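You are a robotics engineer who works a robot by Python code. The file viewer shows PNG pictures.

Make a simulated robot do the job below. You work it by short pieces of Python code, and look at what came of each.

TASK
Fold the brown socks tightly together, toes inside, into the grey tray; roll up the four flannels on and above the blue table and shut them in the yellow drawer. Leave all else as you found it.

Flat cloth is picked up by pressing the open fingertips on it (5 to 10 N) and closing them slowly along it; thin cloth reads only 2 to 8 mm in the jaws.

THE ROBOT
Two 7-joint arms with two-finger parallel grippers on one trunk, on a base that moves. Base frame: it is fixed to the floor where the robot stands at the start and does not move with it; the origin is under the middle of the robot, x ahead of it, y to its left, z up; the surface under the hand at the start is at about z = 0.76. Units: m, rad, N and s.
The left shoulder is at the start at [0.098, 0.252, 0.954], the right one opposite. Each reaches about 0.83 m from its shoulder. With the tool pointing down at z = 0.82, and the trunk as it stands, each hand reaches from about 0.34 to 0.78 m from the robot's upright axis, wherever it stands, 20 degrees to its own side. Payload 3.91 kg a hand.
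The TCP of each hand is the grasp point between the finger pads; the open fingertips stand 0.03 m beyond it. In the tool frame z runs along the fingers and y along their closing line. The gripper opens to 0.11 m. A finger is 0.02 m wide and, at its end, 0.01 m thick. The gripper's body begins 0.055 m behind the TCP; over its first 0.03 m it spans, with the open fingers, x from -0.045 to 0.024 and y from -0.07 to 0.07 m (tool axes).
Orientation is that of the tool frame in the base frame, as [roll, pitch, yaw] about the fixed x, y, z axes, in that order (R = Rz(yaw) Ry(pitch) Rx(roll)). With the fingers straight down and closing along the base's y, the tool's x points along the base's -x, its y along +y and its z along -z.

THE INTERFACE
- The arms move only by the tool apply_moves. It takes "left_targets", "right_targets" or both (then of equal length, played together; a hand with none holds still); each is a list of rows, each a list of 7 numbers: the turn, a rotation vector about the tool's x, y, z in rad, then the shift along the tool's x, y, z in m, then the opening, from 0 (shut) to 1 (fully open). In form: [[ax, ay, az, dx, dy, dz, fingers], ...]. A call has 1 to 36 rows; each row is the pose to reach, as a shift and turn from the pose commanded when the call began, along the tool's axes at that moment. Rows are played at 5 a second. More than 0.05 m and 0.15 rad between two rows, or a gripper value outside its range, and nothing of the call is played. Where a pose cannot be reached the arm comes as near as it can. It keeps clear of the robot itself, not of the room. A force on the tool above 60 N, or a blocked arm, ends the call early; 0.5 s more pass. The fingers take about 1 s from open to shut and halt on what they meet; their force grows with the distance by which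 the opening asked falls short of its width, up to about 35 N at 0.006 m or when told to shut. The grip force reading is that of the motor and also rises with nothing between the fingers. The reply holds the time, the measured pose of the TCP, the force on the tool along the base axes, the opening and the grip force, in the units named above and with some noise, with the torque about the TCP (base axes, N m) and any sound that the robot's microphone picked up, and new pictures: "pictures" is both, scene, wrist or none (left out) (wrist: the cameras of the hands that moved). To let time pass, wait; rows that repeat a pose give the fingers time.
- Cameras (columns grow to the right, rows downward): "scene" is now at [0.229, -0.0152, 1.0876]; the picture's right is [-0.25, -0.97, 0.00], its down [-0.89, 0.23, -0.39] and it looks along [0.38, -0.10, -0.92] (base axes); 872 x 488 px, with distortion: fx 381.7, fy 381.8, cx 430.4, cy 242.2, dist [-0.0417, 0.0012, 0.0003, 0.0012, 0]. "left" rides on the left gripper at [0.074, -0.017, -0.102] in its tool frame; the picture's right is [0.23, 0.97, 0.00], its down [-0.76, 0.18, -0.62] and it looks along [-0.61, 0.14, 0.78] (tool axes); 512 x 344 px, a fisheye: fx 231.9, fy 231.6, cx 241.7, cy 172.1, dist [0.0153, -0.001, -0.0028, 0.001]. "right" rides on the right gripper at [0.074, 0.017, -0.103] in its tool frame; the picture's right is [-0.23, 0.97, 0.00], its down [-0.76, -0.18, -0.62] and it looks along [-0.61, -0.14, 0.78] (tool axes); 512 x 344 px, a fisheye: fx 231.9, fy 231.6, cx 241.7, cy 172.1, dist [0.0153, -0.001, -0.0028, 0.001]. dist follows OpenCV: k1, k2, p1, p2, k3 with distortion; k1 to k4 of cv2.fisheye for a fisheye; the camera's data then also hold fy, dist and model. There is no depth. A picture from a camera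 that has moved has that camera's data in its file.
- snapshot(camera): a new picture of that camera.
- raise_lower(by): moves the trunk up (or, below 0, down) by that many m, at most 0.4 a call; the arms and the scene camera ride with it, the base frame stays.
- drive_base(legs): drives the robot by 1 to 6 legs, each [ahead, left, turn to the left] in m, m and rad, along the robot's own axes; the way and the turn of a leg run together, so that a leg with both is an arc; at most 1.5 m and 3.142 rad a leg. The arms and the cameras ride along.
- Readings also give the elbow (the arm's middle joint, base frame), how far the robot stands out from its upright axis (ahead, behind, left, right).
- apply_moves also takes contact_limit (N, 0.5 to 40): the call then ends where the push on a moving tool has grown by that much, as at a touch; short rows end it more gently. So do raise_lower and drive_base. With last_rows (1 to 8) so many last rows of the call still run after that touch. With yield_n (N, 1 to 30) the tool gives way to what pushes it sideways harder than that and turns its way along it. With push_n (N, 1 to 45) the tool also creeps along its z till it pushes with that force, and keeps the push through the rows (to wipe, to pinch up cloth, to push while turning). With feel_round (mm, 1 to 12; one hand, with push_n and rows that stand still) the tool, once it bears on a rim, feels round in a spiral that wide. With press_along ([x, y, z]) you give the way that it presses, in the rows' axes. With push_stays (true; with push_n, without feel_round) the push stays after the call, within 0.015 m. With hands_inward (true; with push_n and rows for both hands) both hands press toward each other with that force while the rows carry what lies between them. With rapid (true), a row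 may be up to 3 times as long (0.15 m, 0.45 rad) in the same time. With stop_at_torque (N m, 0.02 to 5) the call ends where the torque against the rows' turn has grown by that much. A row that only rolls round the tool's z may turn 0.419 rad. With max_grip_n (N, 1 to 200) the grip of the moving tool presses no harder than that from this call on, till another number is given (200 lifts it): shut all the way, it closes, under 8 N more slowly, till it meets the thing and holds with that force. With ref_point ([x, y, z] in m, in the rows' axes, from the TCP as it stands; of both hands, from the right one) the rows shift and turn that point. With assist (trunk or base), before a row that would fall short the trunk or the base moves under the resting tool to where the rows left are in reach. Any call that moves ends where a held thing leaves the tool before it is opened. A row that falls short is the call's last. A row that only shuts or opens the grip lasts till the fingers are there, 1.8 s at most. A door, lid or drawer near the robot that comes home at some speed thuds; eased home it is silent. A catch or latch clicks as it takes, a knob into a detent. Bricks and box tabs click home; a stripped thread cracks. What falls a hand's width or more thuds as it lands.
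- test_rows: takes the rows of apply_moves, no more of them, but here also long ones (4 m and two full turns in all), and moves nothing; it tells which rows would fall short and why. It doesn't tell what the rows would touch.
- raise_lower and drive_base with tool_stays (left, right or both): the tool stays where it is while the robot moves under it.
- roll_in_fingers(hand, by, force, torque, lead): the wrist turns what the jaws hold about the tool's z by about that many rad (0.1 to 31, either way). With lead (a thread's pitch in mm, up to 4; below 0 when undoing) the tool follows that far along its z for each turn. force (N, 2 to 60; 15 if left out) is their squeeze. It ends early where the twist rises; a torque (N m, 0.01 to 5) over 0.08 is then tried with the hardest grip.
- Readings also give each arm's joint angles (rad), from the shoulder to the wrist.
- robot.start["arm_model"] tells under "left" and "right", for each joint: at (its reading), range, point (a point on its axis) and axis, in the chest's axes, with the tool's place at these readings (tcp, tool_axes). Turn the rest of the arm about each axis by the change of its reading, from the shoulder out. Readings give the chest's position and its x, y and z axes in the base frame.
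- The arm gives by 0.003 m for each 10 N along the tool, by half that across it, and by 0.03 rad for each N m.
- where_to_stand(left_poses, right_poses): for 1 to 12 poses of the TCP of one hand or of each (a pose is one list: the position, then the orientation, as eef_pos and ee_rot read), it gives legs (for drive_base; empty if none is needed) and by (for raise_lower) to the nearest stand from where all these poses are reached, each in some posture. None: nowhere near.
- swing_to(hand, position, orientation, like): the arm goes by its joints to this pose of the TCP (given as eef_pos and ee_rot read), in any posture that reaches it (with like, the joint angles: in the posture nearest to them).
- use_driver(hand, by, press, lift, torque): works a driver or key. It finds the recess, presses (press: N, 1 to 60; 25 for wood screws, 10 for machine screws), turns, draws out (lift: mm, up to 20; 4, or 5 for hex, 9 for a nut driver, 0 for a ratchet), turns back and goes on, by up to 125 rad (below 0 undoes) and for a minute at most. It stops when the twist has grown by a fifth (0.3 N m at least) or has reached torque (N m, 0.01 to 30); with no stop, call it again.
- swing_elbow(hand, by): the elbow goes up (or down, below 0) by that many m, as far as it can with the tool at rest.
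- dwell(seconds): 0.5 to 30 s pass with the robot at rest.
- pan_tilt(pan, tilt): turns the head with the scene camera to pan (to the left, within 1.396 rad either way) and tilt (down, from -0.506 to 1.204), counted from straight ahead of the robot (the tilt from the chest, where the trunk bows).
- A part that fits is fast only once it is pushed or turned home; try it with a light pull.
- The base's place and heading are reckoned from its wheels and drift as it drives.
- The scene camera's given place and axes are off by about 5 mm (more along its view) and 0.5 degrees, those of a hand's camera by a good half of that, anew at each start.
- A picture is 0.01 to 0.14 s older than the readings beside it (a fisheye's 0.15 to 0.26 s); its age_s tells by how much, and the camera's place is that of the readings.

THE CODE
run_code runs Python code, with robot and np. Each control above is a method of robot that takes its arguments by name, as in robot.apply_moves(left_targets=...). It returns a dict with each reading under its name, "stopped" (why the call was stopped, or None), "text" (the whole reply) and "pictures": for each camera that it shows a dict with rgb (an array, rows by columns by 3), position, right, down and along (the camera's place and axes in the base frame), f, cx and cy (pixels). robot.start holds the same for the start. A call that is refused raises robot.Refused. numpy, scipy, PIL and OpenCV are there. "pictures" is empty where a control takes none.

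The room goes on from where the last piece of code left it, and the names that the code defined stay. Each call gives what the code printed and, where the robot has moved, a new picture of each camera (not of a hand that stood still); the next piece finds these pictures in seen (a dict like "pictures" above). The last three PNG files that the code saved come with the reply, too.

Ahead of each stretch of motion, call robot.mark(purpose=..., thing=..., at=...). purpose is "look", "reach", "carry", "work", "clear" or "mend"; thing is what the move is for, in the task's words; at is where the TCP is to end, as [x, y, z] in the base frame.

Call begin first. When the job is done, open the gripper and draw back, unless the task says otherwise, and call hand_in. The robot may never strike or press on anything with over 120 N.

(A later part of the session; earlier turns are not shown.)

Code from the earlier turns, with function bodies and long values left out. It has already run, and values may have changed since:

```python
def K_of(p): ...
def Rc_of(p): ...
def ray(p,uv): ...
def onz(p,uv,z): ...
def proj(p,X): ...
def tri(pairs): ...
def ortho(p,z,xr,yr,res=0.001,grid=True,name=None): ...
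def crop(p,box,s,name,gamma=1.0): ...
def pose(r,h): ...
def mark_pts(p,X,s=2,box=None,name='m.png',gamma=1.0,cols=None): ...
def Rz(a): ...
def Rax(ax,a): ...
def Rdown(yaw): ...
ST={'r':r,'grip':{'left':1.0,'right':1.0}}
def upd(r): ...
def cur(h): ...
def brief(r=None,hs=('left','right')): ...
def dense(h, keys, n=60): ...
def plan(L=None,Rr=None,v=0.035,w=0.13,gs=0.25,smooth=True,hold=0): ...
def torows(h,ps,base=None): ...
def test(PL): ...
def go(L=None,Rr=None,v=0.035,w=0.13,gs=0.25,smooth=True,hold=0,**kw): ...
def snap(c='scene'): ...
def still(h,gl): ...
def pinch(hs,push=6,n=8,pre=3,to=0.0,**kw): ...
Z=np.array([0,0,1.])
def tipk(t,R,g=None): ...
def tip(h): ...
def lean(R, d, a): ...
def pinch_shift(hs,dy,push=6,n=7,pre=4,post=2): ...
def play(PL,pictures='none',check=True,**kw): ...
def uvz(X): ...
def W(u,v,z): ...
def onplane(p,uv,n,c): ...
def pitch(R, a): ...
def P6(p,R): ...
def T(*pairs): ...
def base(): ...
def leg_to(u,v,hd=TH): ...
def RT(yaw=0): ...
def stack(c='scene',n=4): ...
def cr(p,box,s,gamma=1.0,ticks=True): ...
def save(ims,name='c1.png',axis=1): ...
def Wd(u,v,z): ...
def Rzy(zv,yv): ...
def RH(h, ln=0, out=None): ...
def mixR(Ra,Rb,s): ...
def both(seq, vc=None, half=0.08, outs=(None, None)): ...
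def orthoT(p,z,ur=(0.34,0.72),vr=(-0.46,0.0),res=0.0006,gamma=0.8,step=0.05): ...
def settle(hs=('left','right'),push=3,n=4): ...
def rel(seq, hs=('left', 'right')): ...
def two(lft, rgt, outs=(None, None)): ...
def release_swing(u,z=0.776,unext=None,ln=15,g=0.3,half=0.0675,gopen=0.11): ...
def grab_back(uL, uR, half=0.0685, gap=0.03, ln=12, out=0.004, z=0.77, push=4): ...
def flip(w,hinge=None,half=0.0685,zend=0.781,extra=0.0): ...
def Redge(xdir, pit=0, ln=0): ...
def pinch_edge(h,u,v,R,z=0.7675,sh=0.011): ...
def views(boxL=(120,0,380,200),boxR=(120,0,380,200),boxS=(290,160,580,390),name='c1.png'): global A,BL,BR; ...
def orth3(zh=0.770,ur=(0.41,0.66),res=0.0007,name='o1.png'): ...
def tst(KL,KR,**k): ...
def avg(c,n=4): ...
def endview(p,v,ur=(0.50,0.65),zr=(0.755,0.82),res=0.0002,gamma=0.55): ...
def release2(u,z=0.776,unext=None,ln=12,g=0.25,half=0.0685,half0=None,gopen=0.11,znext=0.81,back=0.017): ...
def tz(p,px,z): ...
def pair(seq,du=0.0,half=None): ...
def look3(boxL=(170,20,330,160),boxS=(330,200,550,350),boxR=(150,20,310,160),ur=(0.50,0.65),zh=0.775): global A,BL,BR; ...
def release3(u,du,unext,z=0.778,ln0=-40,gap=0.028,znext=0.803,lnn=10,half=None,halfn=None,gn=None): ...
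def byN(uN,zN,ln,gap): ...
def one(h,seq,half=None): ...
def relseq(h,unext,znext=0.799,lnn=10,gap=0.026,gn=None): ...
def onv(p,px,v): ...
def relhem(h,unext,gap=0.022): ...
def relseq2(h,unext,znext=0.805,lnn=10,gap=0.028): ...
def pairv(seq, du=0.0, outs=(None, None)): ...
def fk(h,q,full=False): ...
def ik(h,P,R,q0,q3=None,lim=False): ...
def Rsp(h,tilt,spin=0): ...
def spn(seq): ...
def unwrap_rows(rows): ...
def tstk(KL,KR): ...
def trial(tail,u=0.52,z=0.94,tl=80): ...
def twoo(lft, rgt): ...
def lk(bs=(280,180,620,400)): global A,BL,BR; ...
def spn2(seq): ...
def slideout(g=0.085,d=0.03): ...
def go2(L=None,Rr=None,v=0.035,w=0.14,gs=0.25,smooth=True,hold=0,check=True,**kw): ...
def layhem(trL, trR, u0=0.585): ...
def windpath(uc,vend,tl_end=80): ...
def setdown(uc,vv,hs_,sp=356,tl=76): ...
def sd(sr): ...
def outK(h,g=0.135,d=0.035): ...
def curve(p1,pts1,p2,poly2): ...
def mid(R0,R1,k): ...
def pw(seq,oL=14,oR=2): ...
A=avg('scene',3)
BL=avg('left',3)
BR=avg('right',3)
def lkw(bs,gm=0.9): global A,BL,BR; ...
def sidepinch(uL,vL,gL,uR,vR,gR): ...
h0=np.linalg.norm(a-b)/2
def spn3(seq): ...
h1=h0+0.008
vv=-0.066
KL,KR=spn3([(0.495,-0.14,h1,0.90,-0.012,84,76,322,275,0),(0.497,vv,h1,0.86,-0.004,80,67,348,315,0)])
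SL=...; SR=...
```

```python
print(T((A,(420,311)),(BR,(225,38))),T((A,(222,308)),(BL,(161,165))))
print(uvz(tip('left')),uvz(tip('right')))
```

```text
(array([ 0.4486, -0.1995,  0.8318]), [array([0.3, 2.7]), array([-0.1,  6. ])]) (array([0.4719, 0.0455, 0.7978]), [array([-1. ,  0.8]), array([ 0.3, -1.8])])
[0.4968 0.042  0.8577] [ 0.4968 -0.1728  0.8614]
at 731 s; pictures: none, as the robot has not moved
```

```python
SL,SR=spn3([(0.500,vv,h1,0.836,-0.002,79,63,350,312,0),(0.483,vv,h1,0.818,-0.002,78,60,352,312,0),(0.458,vv,h1,0.800,-0.002,76,57,354,315,0),(0.430,vv,h1,0.786,0,76,54,356,322,0)])
robot.mark(purpose="carry",thing="white flannel roll",at=list(W(0.43,vv,0.80)))
go2(SL,SR,v=0.012);brief()
lkw((120,200,500,440))
```

```text
t 733.7 stopped None
  left [0.3911, 0.1886, 0.7917] [1.812, -0.068, 0.283] F [0.7, 0.2, -0.5] gap 0.0039 gF 34.8 q [1.124, 1.316, -1.011, 1.808, 2.735, -1.04, 2.775]
  right [0.4684, -0.0599, 0.8012] [2.321, 0.529, -2.405] F [-0.5, 0.6, -0.1] gap 0.0045 gF 34.3 q [2.386, 0.48, -2.281, 2.093, 0.628, -0.012, 1.724]
  >> left joints allow a turn about the tool's z of: [6.283, -0.175]
  >> right joints allow a turn about the tool's z of: [2.269, -6.283]
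at 734 s; pictures: scene, right, left, c1.png, a.png
```

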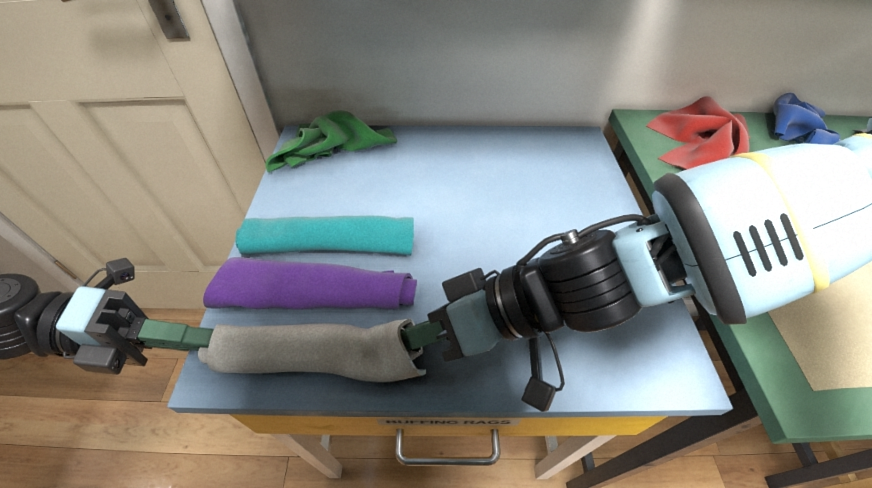

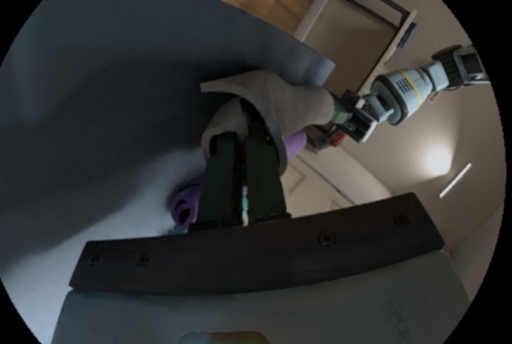

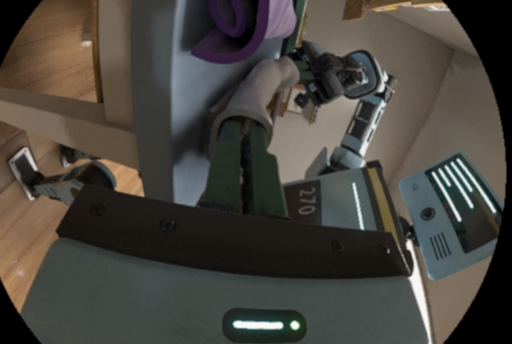

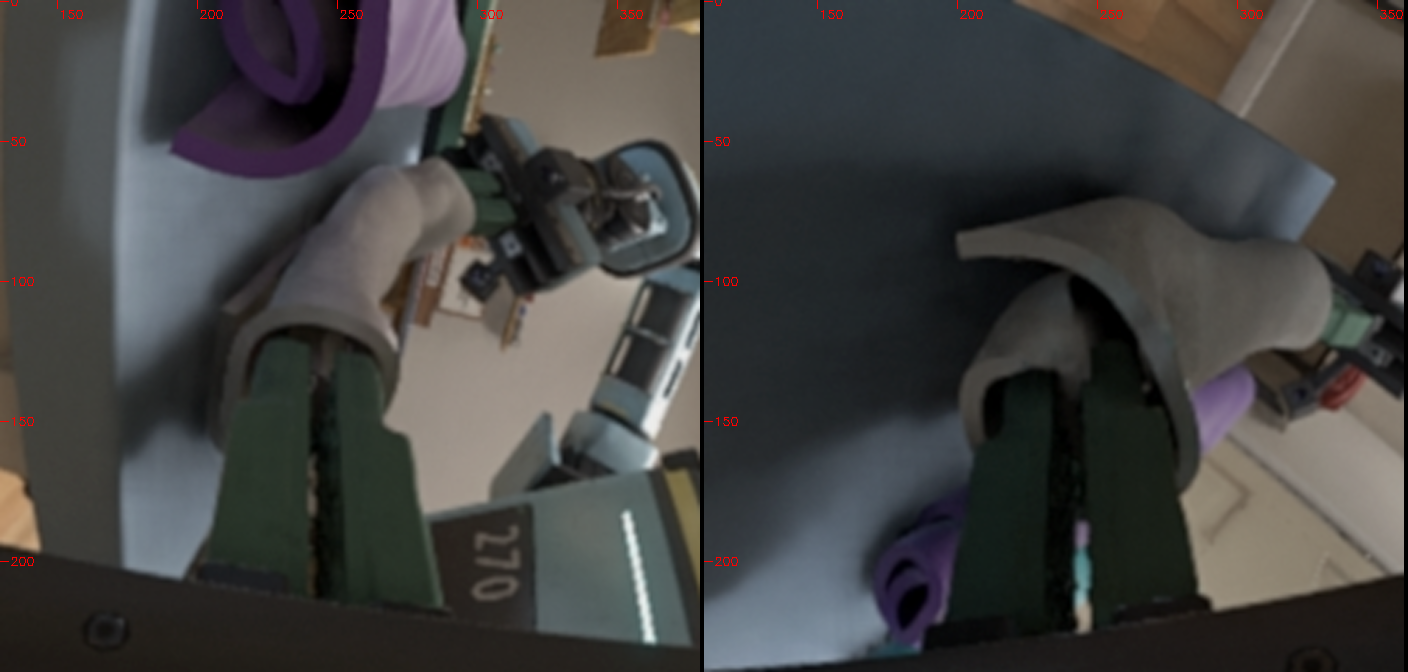

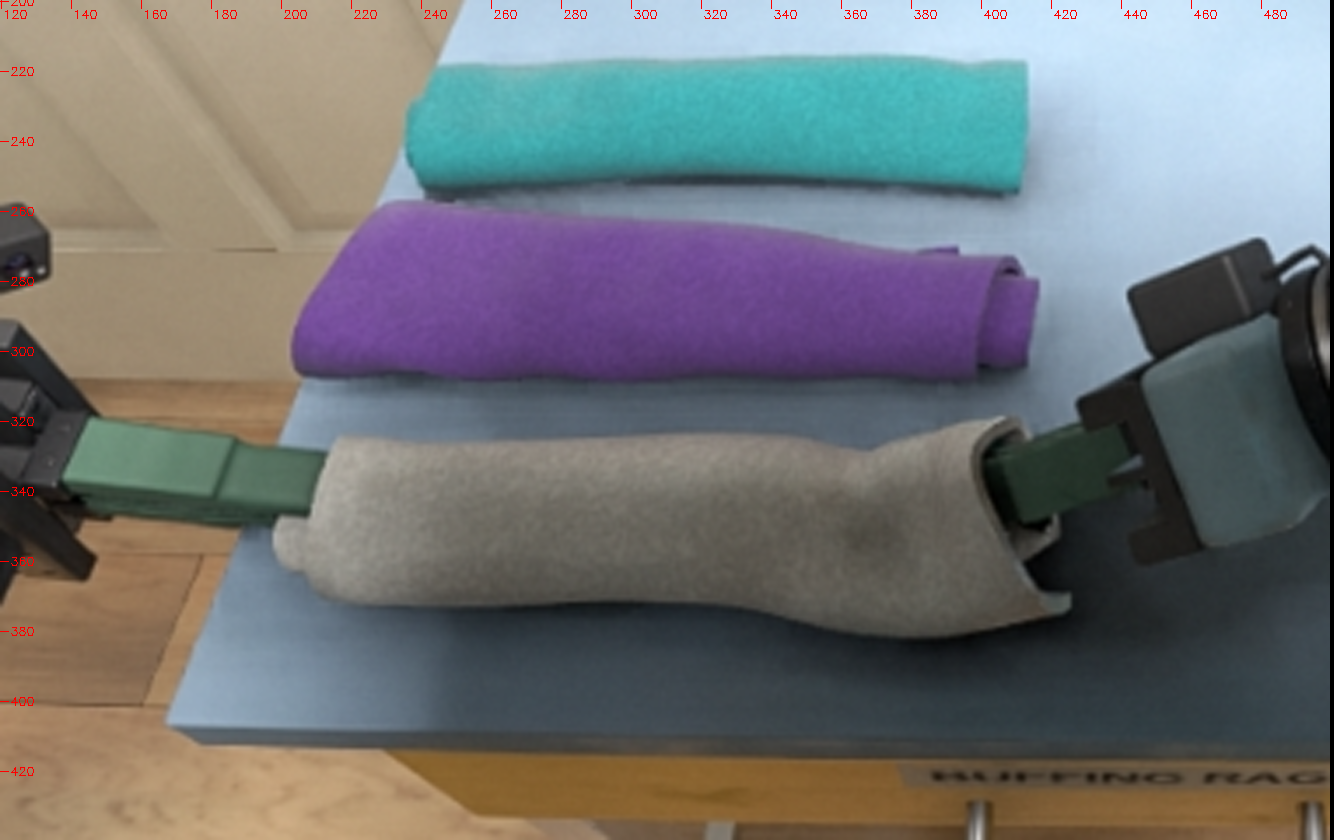

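```python
K=outK('left',d=0.038)
robot.mark(purpose="clear",thing="white flannel roll",at=list(K[-1][0]))
go(K,None,v=0.010,gs=0.045,smooth=False)
t=tip('right');R=cur('right')[1];z=R[:,2]
K=[tipk(t-z*0.001,R,0.12),tipk(t-z*0.016-Z*0.006,R,0.12),tipk(t-z*0.034-Z*0.012,R,0.12),tipk(t-z*0.05-Z*0.012,R,0.12)]
robot.mark(purpose="clear",thing="white flannel roll",at=list(K[-1][0]))
go(None,K,v=0.010,gs=0.045,smooth=False);brief()
lkw((120,200,500,440),0.7)
```

```text
t 743.6 stopped None
  left [0.3807, 0.2239, 0.7991] [1.812, -0.063, 0.283] F [0.3, 0.4, -0.4] gap 0.0151 gF 0.0 q [1.114, 1.361, -0.986, 1.738, 2.777, -1.145, 2.744]
  right [0.4803, -0.0988, 0.8193] [2.316, 0.525, -2.412] F [-0.8, 0.1, 0.2] gap 0.0115 gF 0.5 q [2.513, 0.564, -2.393, 2.155, 0.63, 0.079, 1.723]
  >> right joints allow a turn about the tool's z of: [1.92, -6.283]
at 744 s; pictures: scene, right, left, c1.png, a.png
```

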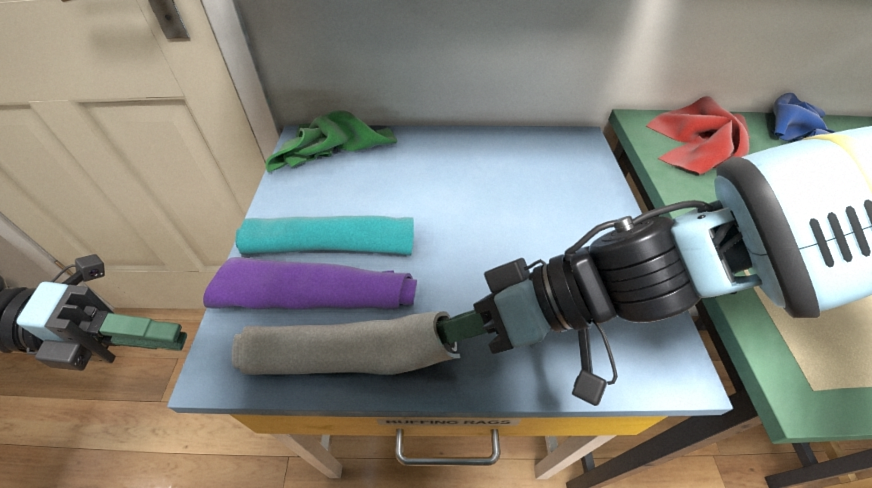

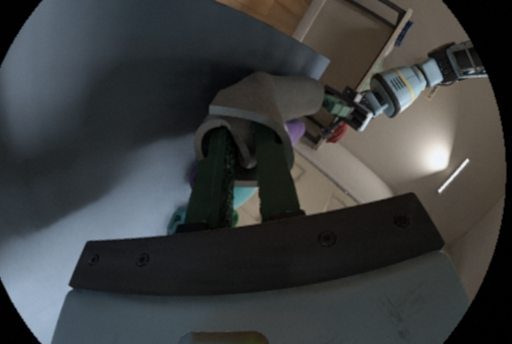

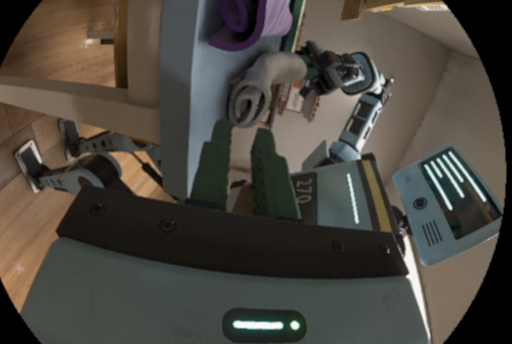

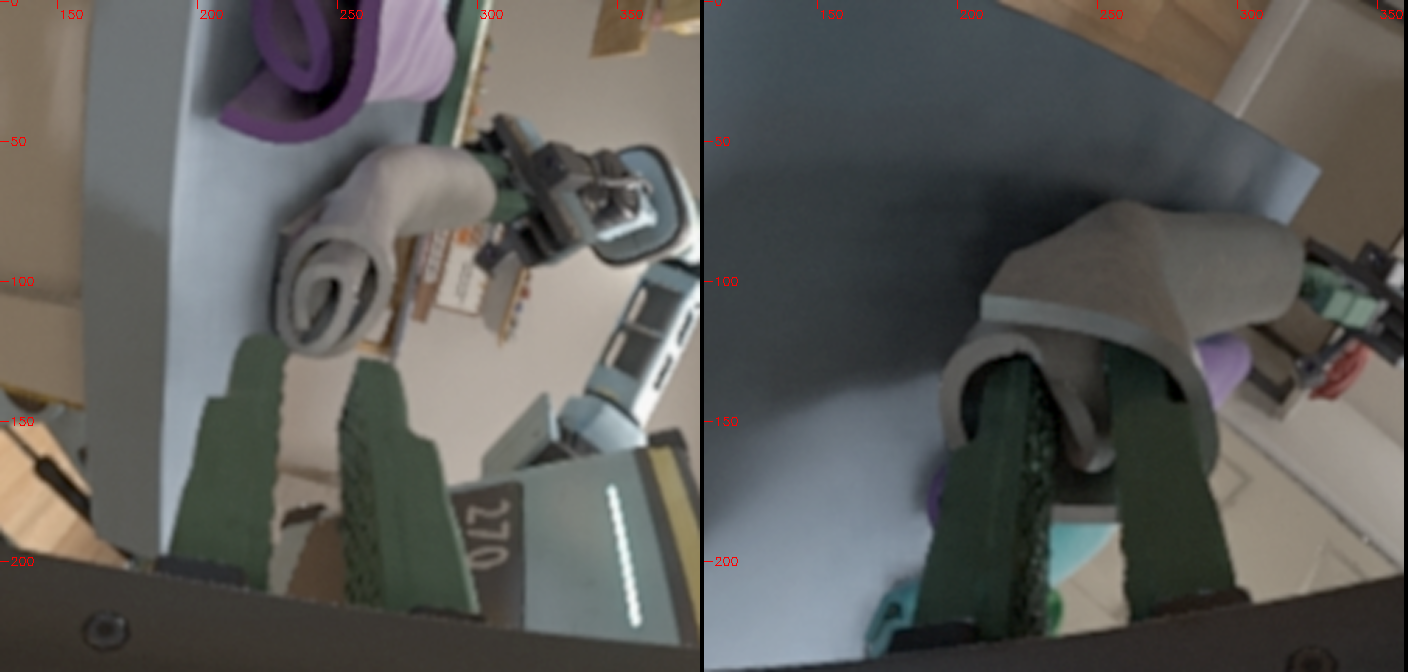

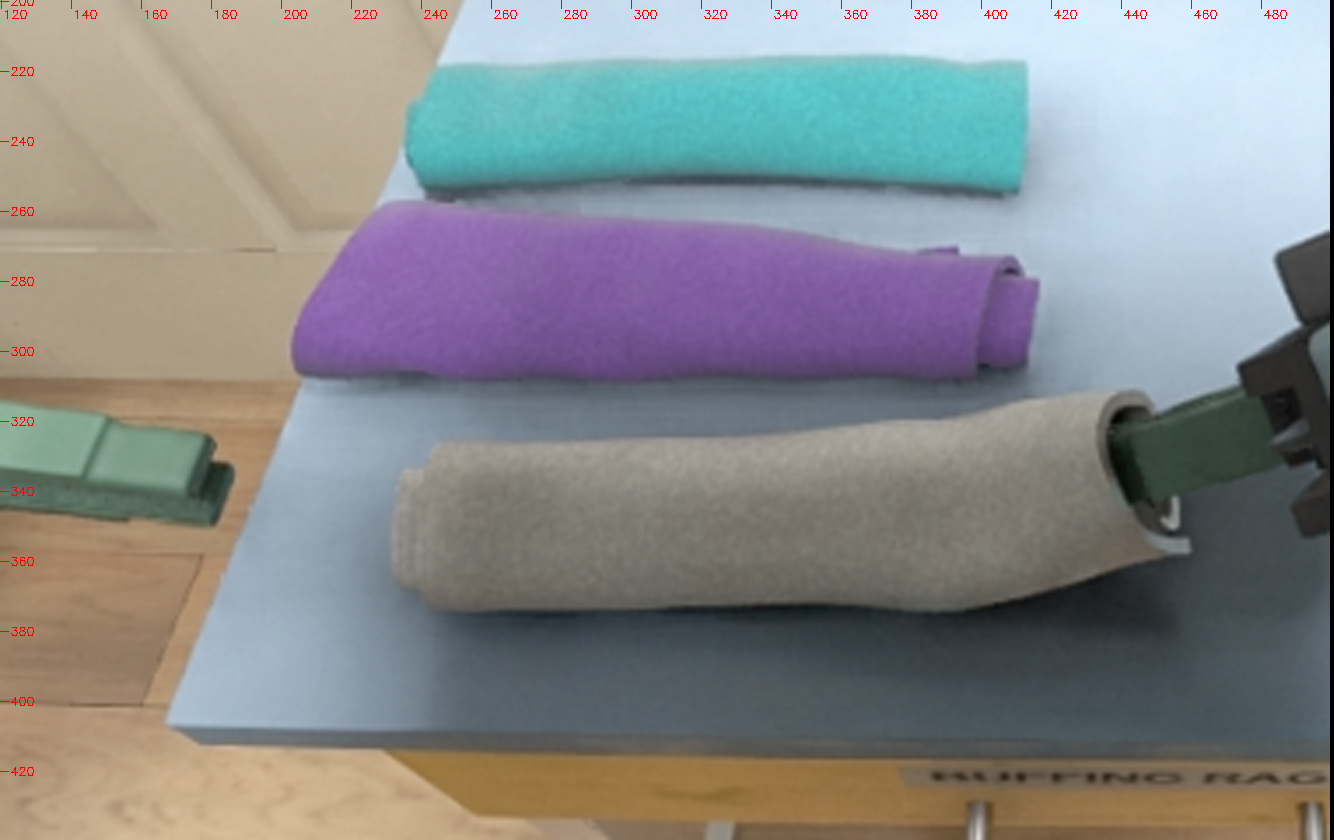

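```python
tr=tip('right');Rr=cur('right')[1];print(uvz(tr),uvz(tip('left')))
Rp=Rsp('left',52,350)
KL=[tipk(W(0.428,0.085,0.815),Rsp('left',66,354),0.10),tipk(W(0.427,0.03,0.825),Rsp('left',54,351),0.10),tipk(W(0.426,0.008,0.81),Rp,0.10),tipk(W(0.426,0.008,0.789),Rp,0.10)]
KR=[tipk(W(0.430,-0.198,0.797),Rr,0.09),tipk(W(0.430,-0.175,0.790),Rr,0.08),tipk(W(0.430,-0.166,0.787),Rr,0.08),tipk(W(0.430,-0.166,0.787),Rr,0.08)]
robot.mark(purpose="mend",thing="white flannel roll",at=list(KL[-1][0]))
go2(KL,KR,v=0.016)
r=upd(robot.apply_moves(left_targets=still('left',[0.10]*4),push_n=5,press_along=[float(x) for x in cur('left')[1].T@(-Z)],push_stays=True));brief();print(uvz(tip('left')))
t=tip('right');z=Rr[:,2]
K=[tipk(t-z*0.016-Z*0.004,Rr,0.09),tipk(t-z*0.034-Z*0.008,Rr,0.09),tipk(t-z*0.052-Z*0.008,Rr,0.09)]
robot.mark(purpose="clear",thing="white flannel roll",at=list(K[-1][0]))
go(None,K,v=0.010,smooth=False);brief()
lkw((120,200,500,440),0.7)
```

```text
[ 0.4304 -0.2139  0.804 ] [0.4296 0.0776 0.7929]
t 747.9 stopped None
  left [0.3994, 0.1526, 0.8047] [2.237, -0.139, 0.186] F [0.1, 0.9, 3.5] gap 0.0101 gF 0.1 q [2.56, 1.25, -2.461, 2.075, 2.552, -0.661, 2.978]
  right [0.4658, -0.0539, 0.8021] [2.316, 0.525, -2.412] F [-0.1, 0.0, 0.1] gap 0.0084 gF 0.7 q [2.377, 0.466, -2.267, 2.086, 0.579, -0.023, 1.789]
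  >> left joints allow a turn about the tool's z of: [6.283, 0.0]
[0.4265 0.0086 0.7888]
t 749.7 stopped None
  left [0.3993, 0.1524, 0.804] [2.245, -0.141, 0.187] F [-0.1, 0.4, 4.6] gap 0.0101 gF 0.0 q [2.562, 1.246, -2.463, 2.075, 2.545, -0.658, 2.983]
  right [0.4779, -0.0944, 0.8252] [2.318, 0.525, -2.412] F [-0.7, -0.1, 0.0] gap 0.0087 gF 0.1 q [2.519, 0.557, -2.377, 2.161, 0.585, 0.066, 1.785]
  >> right joints allow a turn about the tool's z of: [1.92, -6.283]
at 750 s; pictures: scene, right, left, c1.png, a.png
```

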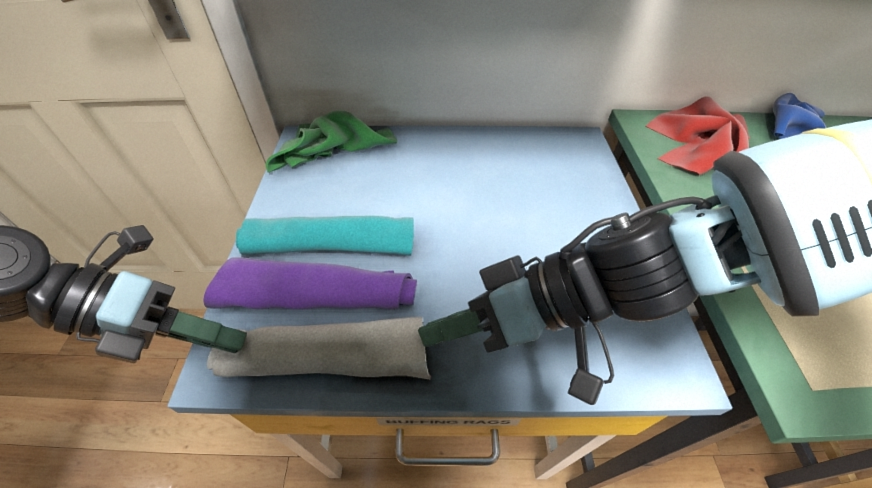

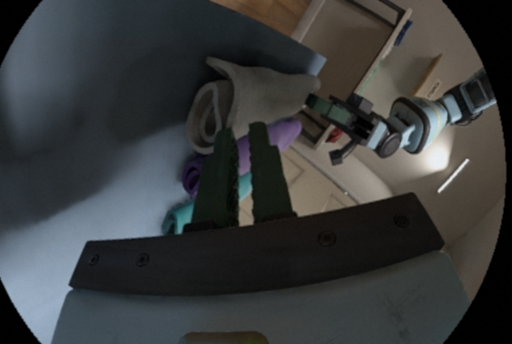

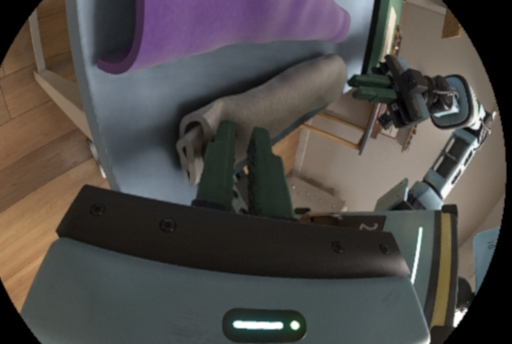

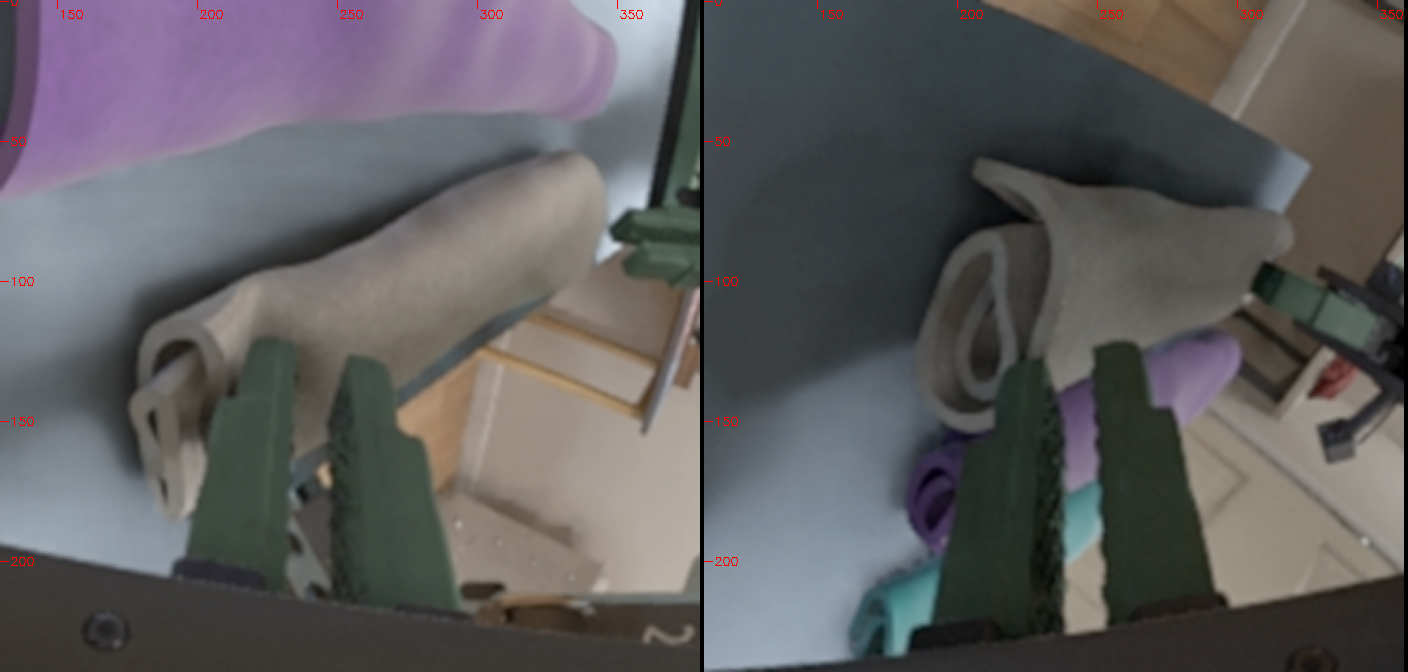

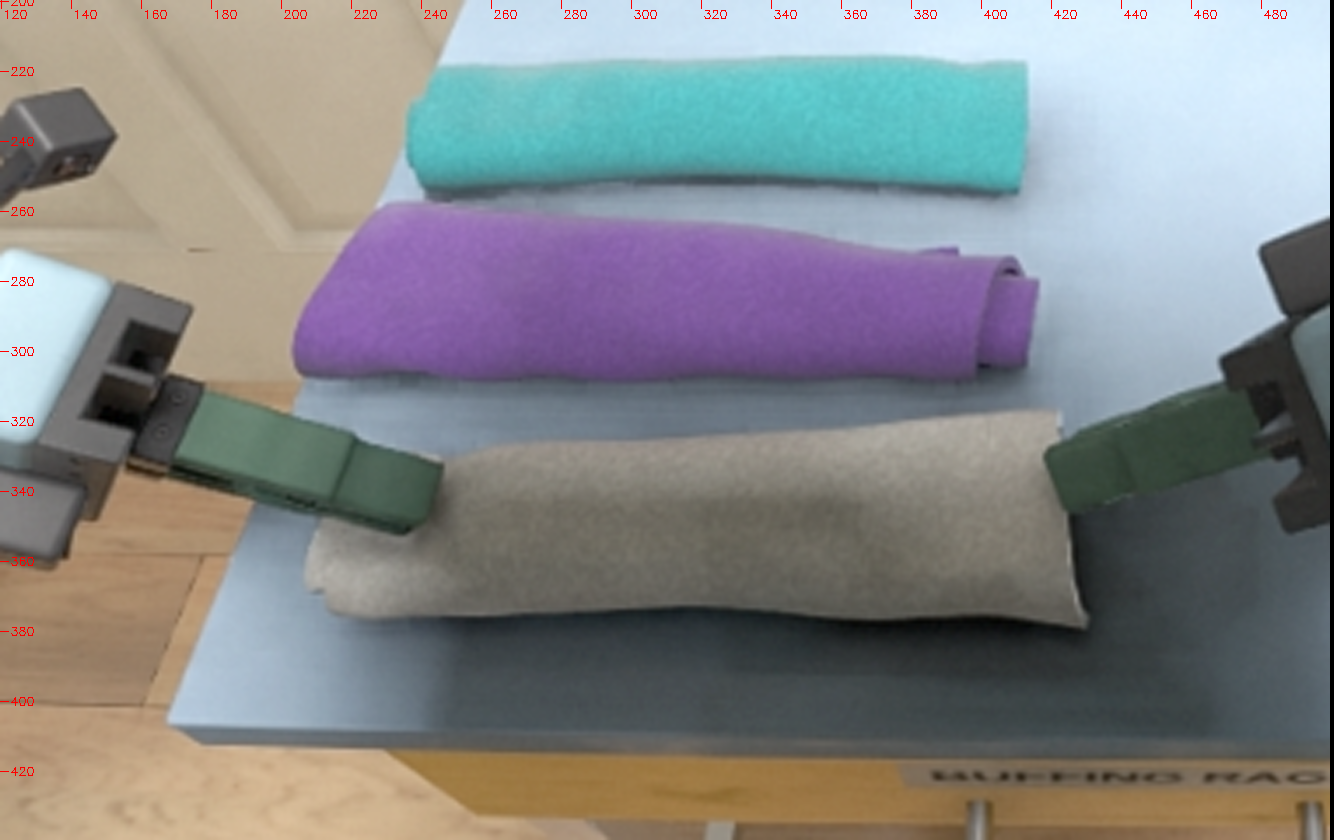

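```python
print(uvz(np.array(ST['r']['left_elbow'])),uvz(np.array(ST['r']['right_elbow'])))
CUR='green flannel'
KL=[tipk(W(0.427,0.012,0.81),Rp,0.10),tipk(W(0.45,0.03,0.85),Rsp('left',45,290),0.2),tipk(W(0.51,0.04,0.86),Rsp('left',32,222),0.25),tipk(W(0.58,0.04,0.835),Rsp('left',16,155),0.275),tipk(W(0.66,0.035,0.825),RH('left',-22,0),0.275),tipk(W(0.71,0.035,0.815),RH('left',-25,0),0.275)]
KR=[tipk(W(0.432,-0.225,0.825),Rr,0.09),tipk(W(0.45,-0.29,0.87),Rsp('right',46,265),0.2),tipk(W(0.465,-0.36,0.885),Rsp('right',36,205),0.25),tipk(W(0.475,-0.43,0.885),Rsp('right',28,145),0.275),tipk(W(0.48,-0.475,0.885),Rsp('right',25,100),0.275),tipk(W(0.48,-0.49,0.885),RH('right',0,25),0.275)]
print(go2(KL,KR,w=0.143,check='only'))
```

```text
[0.2189 0.3502 1.0719] [ 0.3831 -0.621   1.1289]
37
at 750 s; pictures: scene
```

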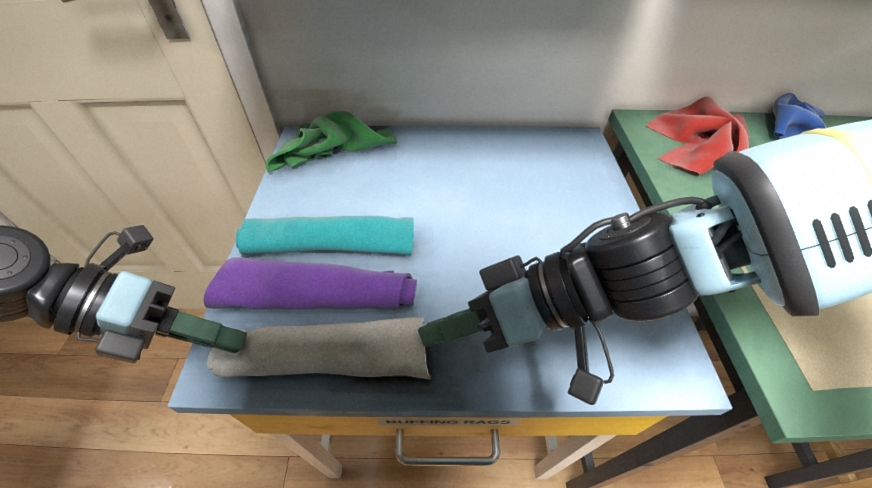

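```python
robot.mark(purpose="reach",thing="corner of the green flannel",at=list(W(0.77,0.035,0.793)))
go2(KL,KR,w=0.143);brief();print(uvz(np.array(ST['r']['left_elbow'])))
A=avg('scene',4);BL=avg('left',6)
save([cr(BL,(240,20,480,260),4.5,0.55)],'c1.png')
save([orthoT(BL,0.768,ur=(0.70,0.92),vr=(-0.16,0.12),res=0.0004,gamma=0.55,step=0.02),orthoT(A,0.774,ur=(0.70,0.92),vr=(-0.16,0.12),res=0.0004,gamma=0.7,step=0.02)],'o1.png')
```

```text
t 758.3 stopped None
  left [0.6591, 0.2384, 0.8397] [2.707, -0.003, 1.869] F [0.1, 0.2, -0.3] gap 0.0302 gF 0.0 q [2.316, 0.632, -1.932, 1.426, 1.403, -1.031, -0.695]
  right [0.605, -0.3383, 0.9083] [-3.135, -0.438, 1.862] F [0.0, 0.2, -0.1] gap 0.0286 gF 0.0 q [2.464, 1.236, -1.826, 1.991, -1.129, 1.276, -0.869]
  >> left joints allow a turn about the tool's z of: [2.269, -3.665]
  >> right joints allow a turn about the tool's z of: [4.014, -2.094]
[0.3794 0.2154 1.0799]
at 758 s; pictures: scene, right, left, c1.png, o1.png
```

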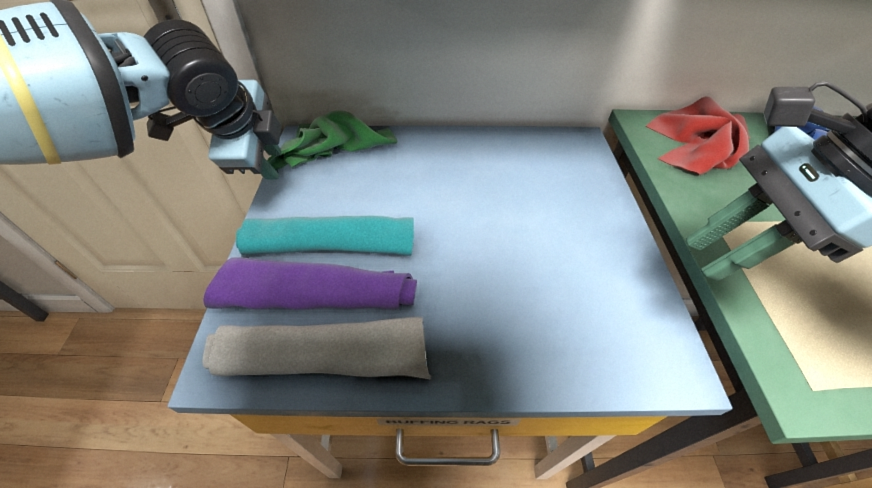

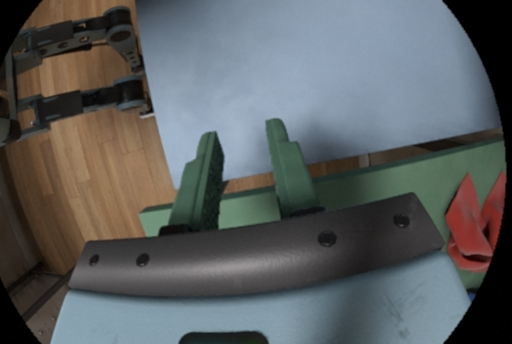

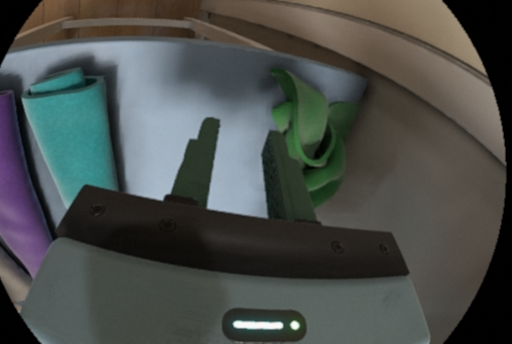

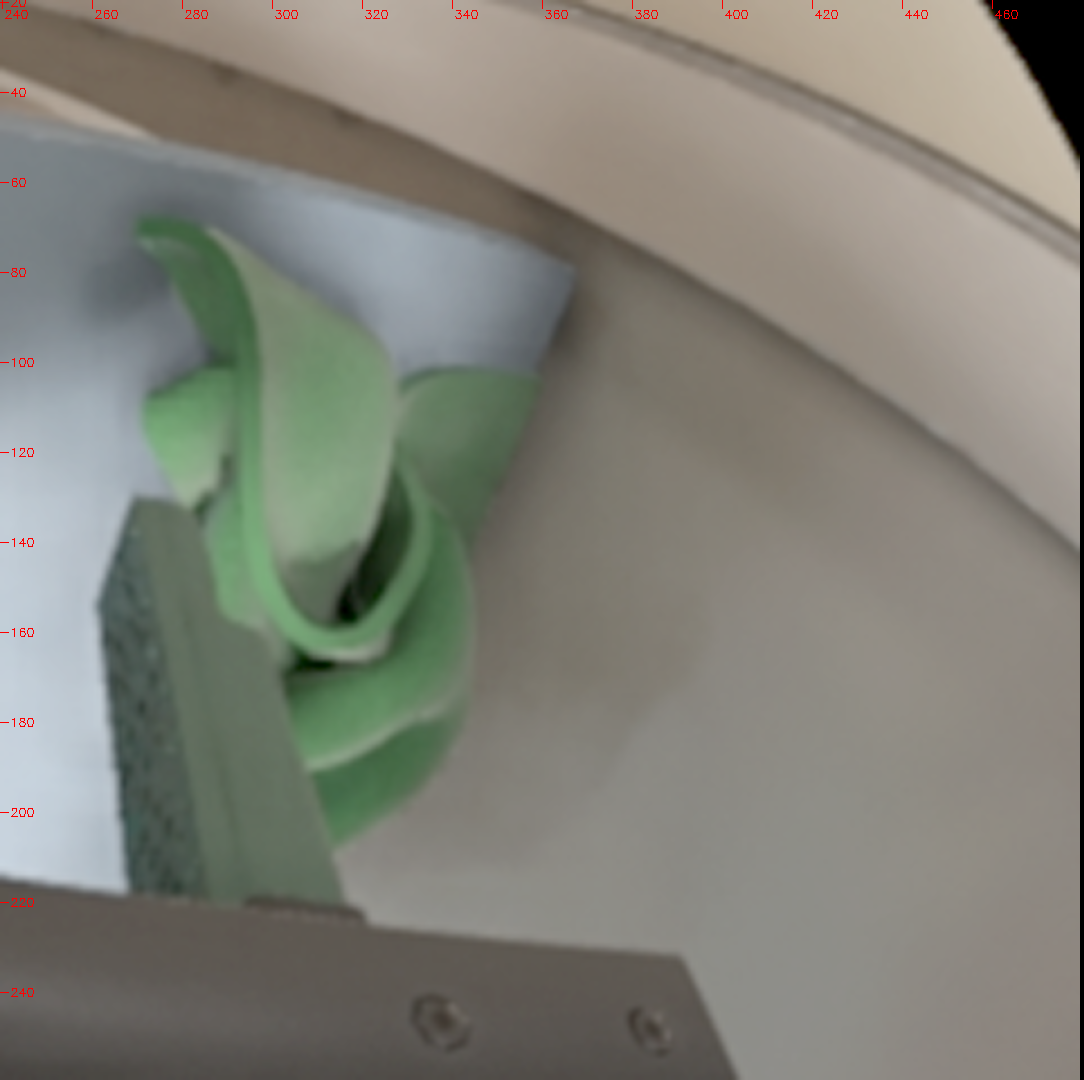

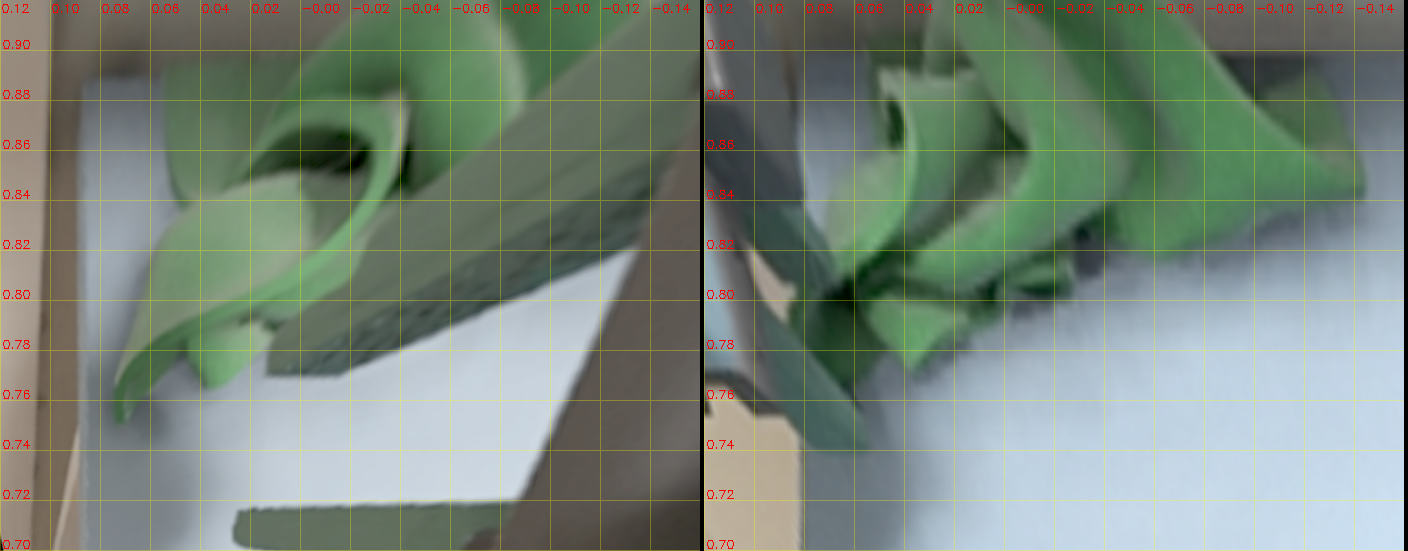

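```python
import inspect
A=avg('scene',3); BL=avg('left',3); BR=avg('right',3)
save([cr(A,(0,0,872,488),1.5,0.9)],'a.png')
save([cr(BL,(0,0,512,344),2.4,0.8)],'b.png')
print(uvz(tip('left')),uvz(tip('right')))
```

```text
[0.7109 0.0354 0.8161] [ 0.4795 -0.4894  0.8848]
at 758 s; pictures: a.png, b.png
```

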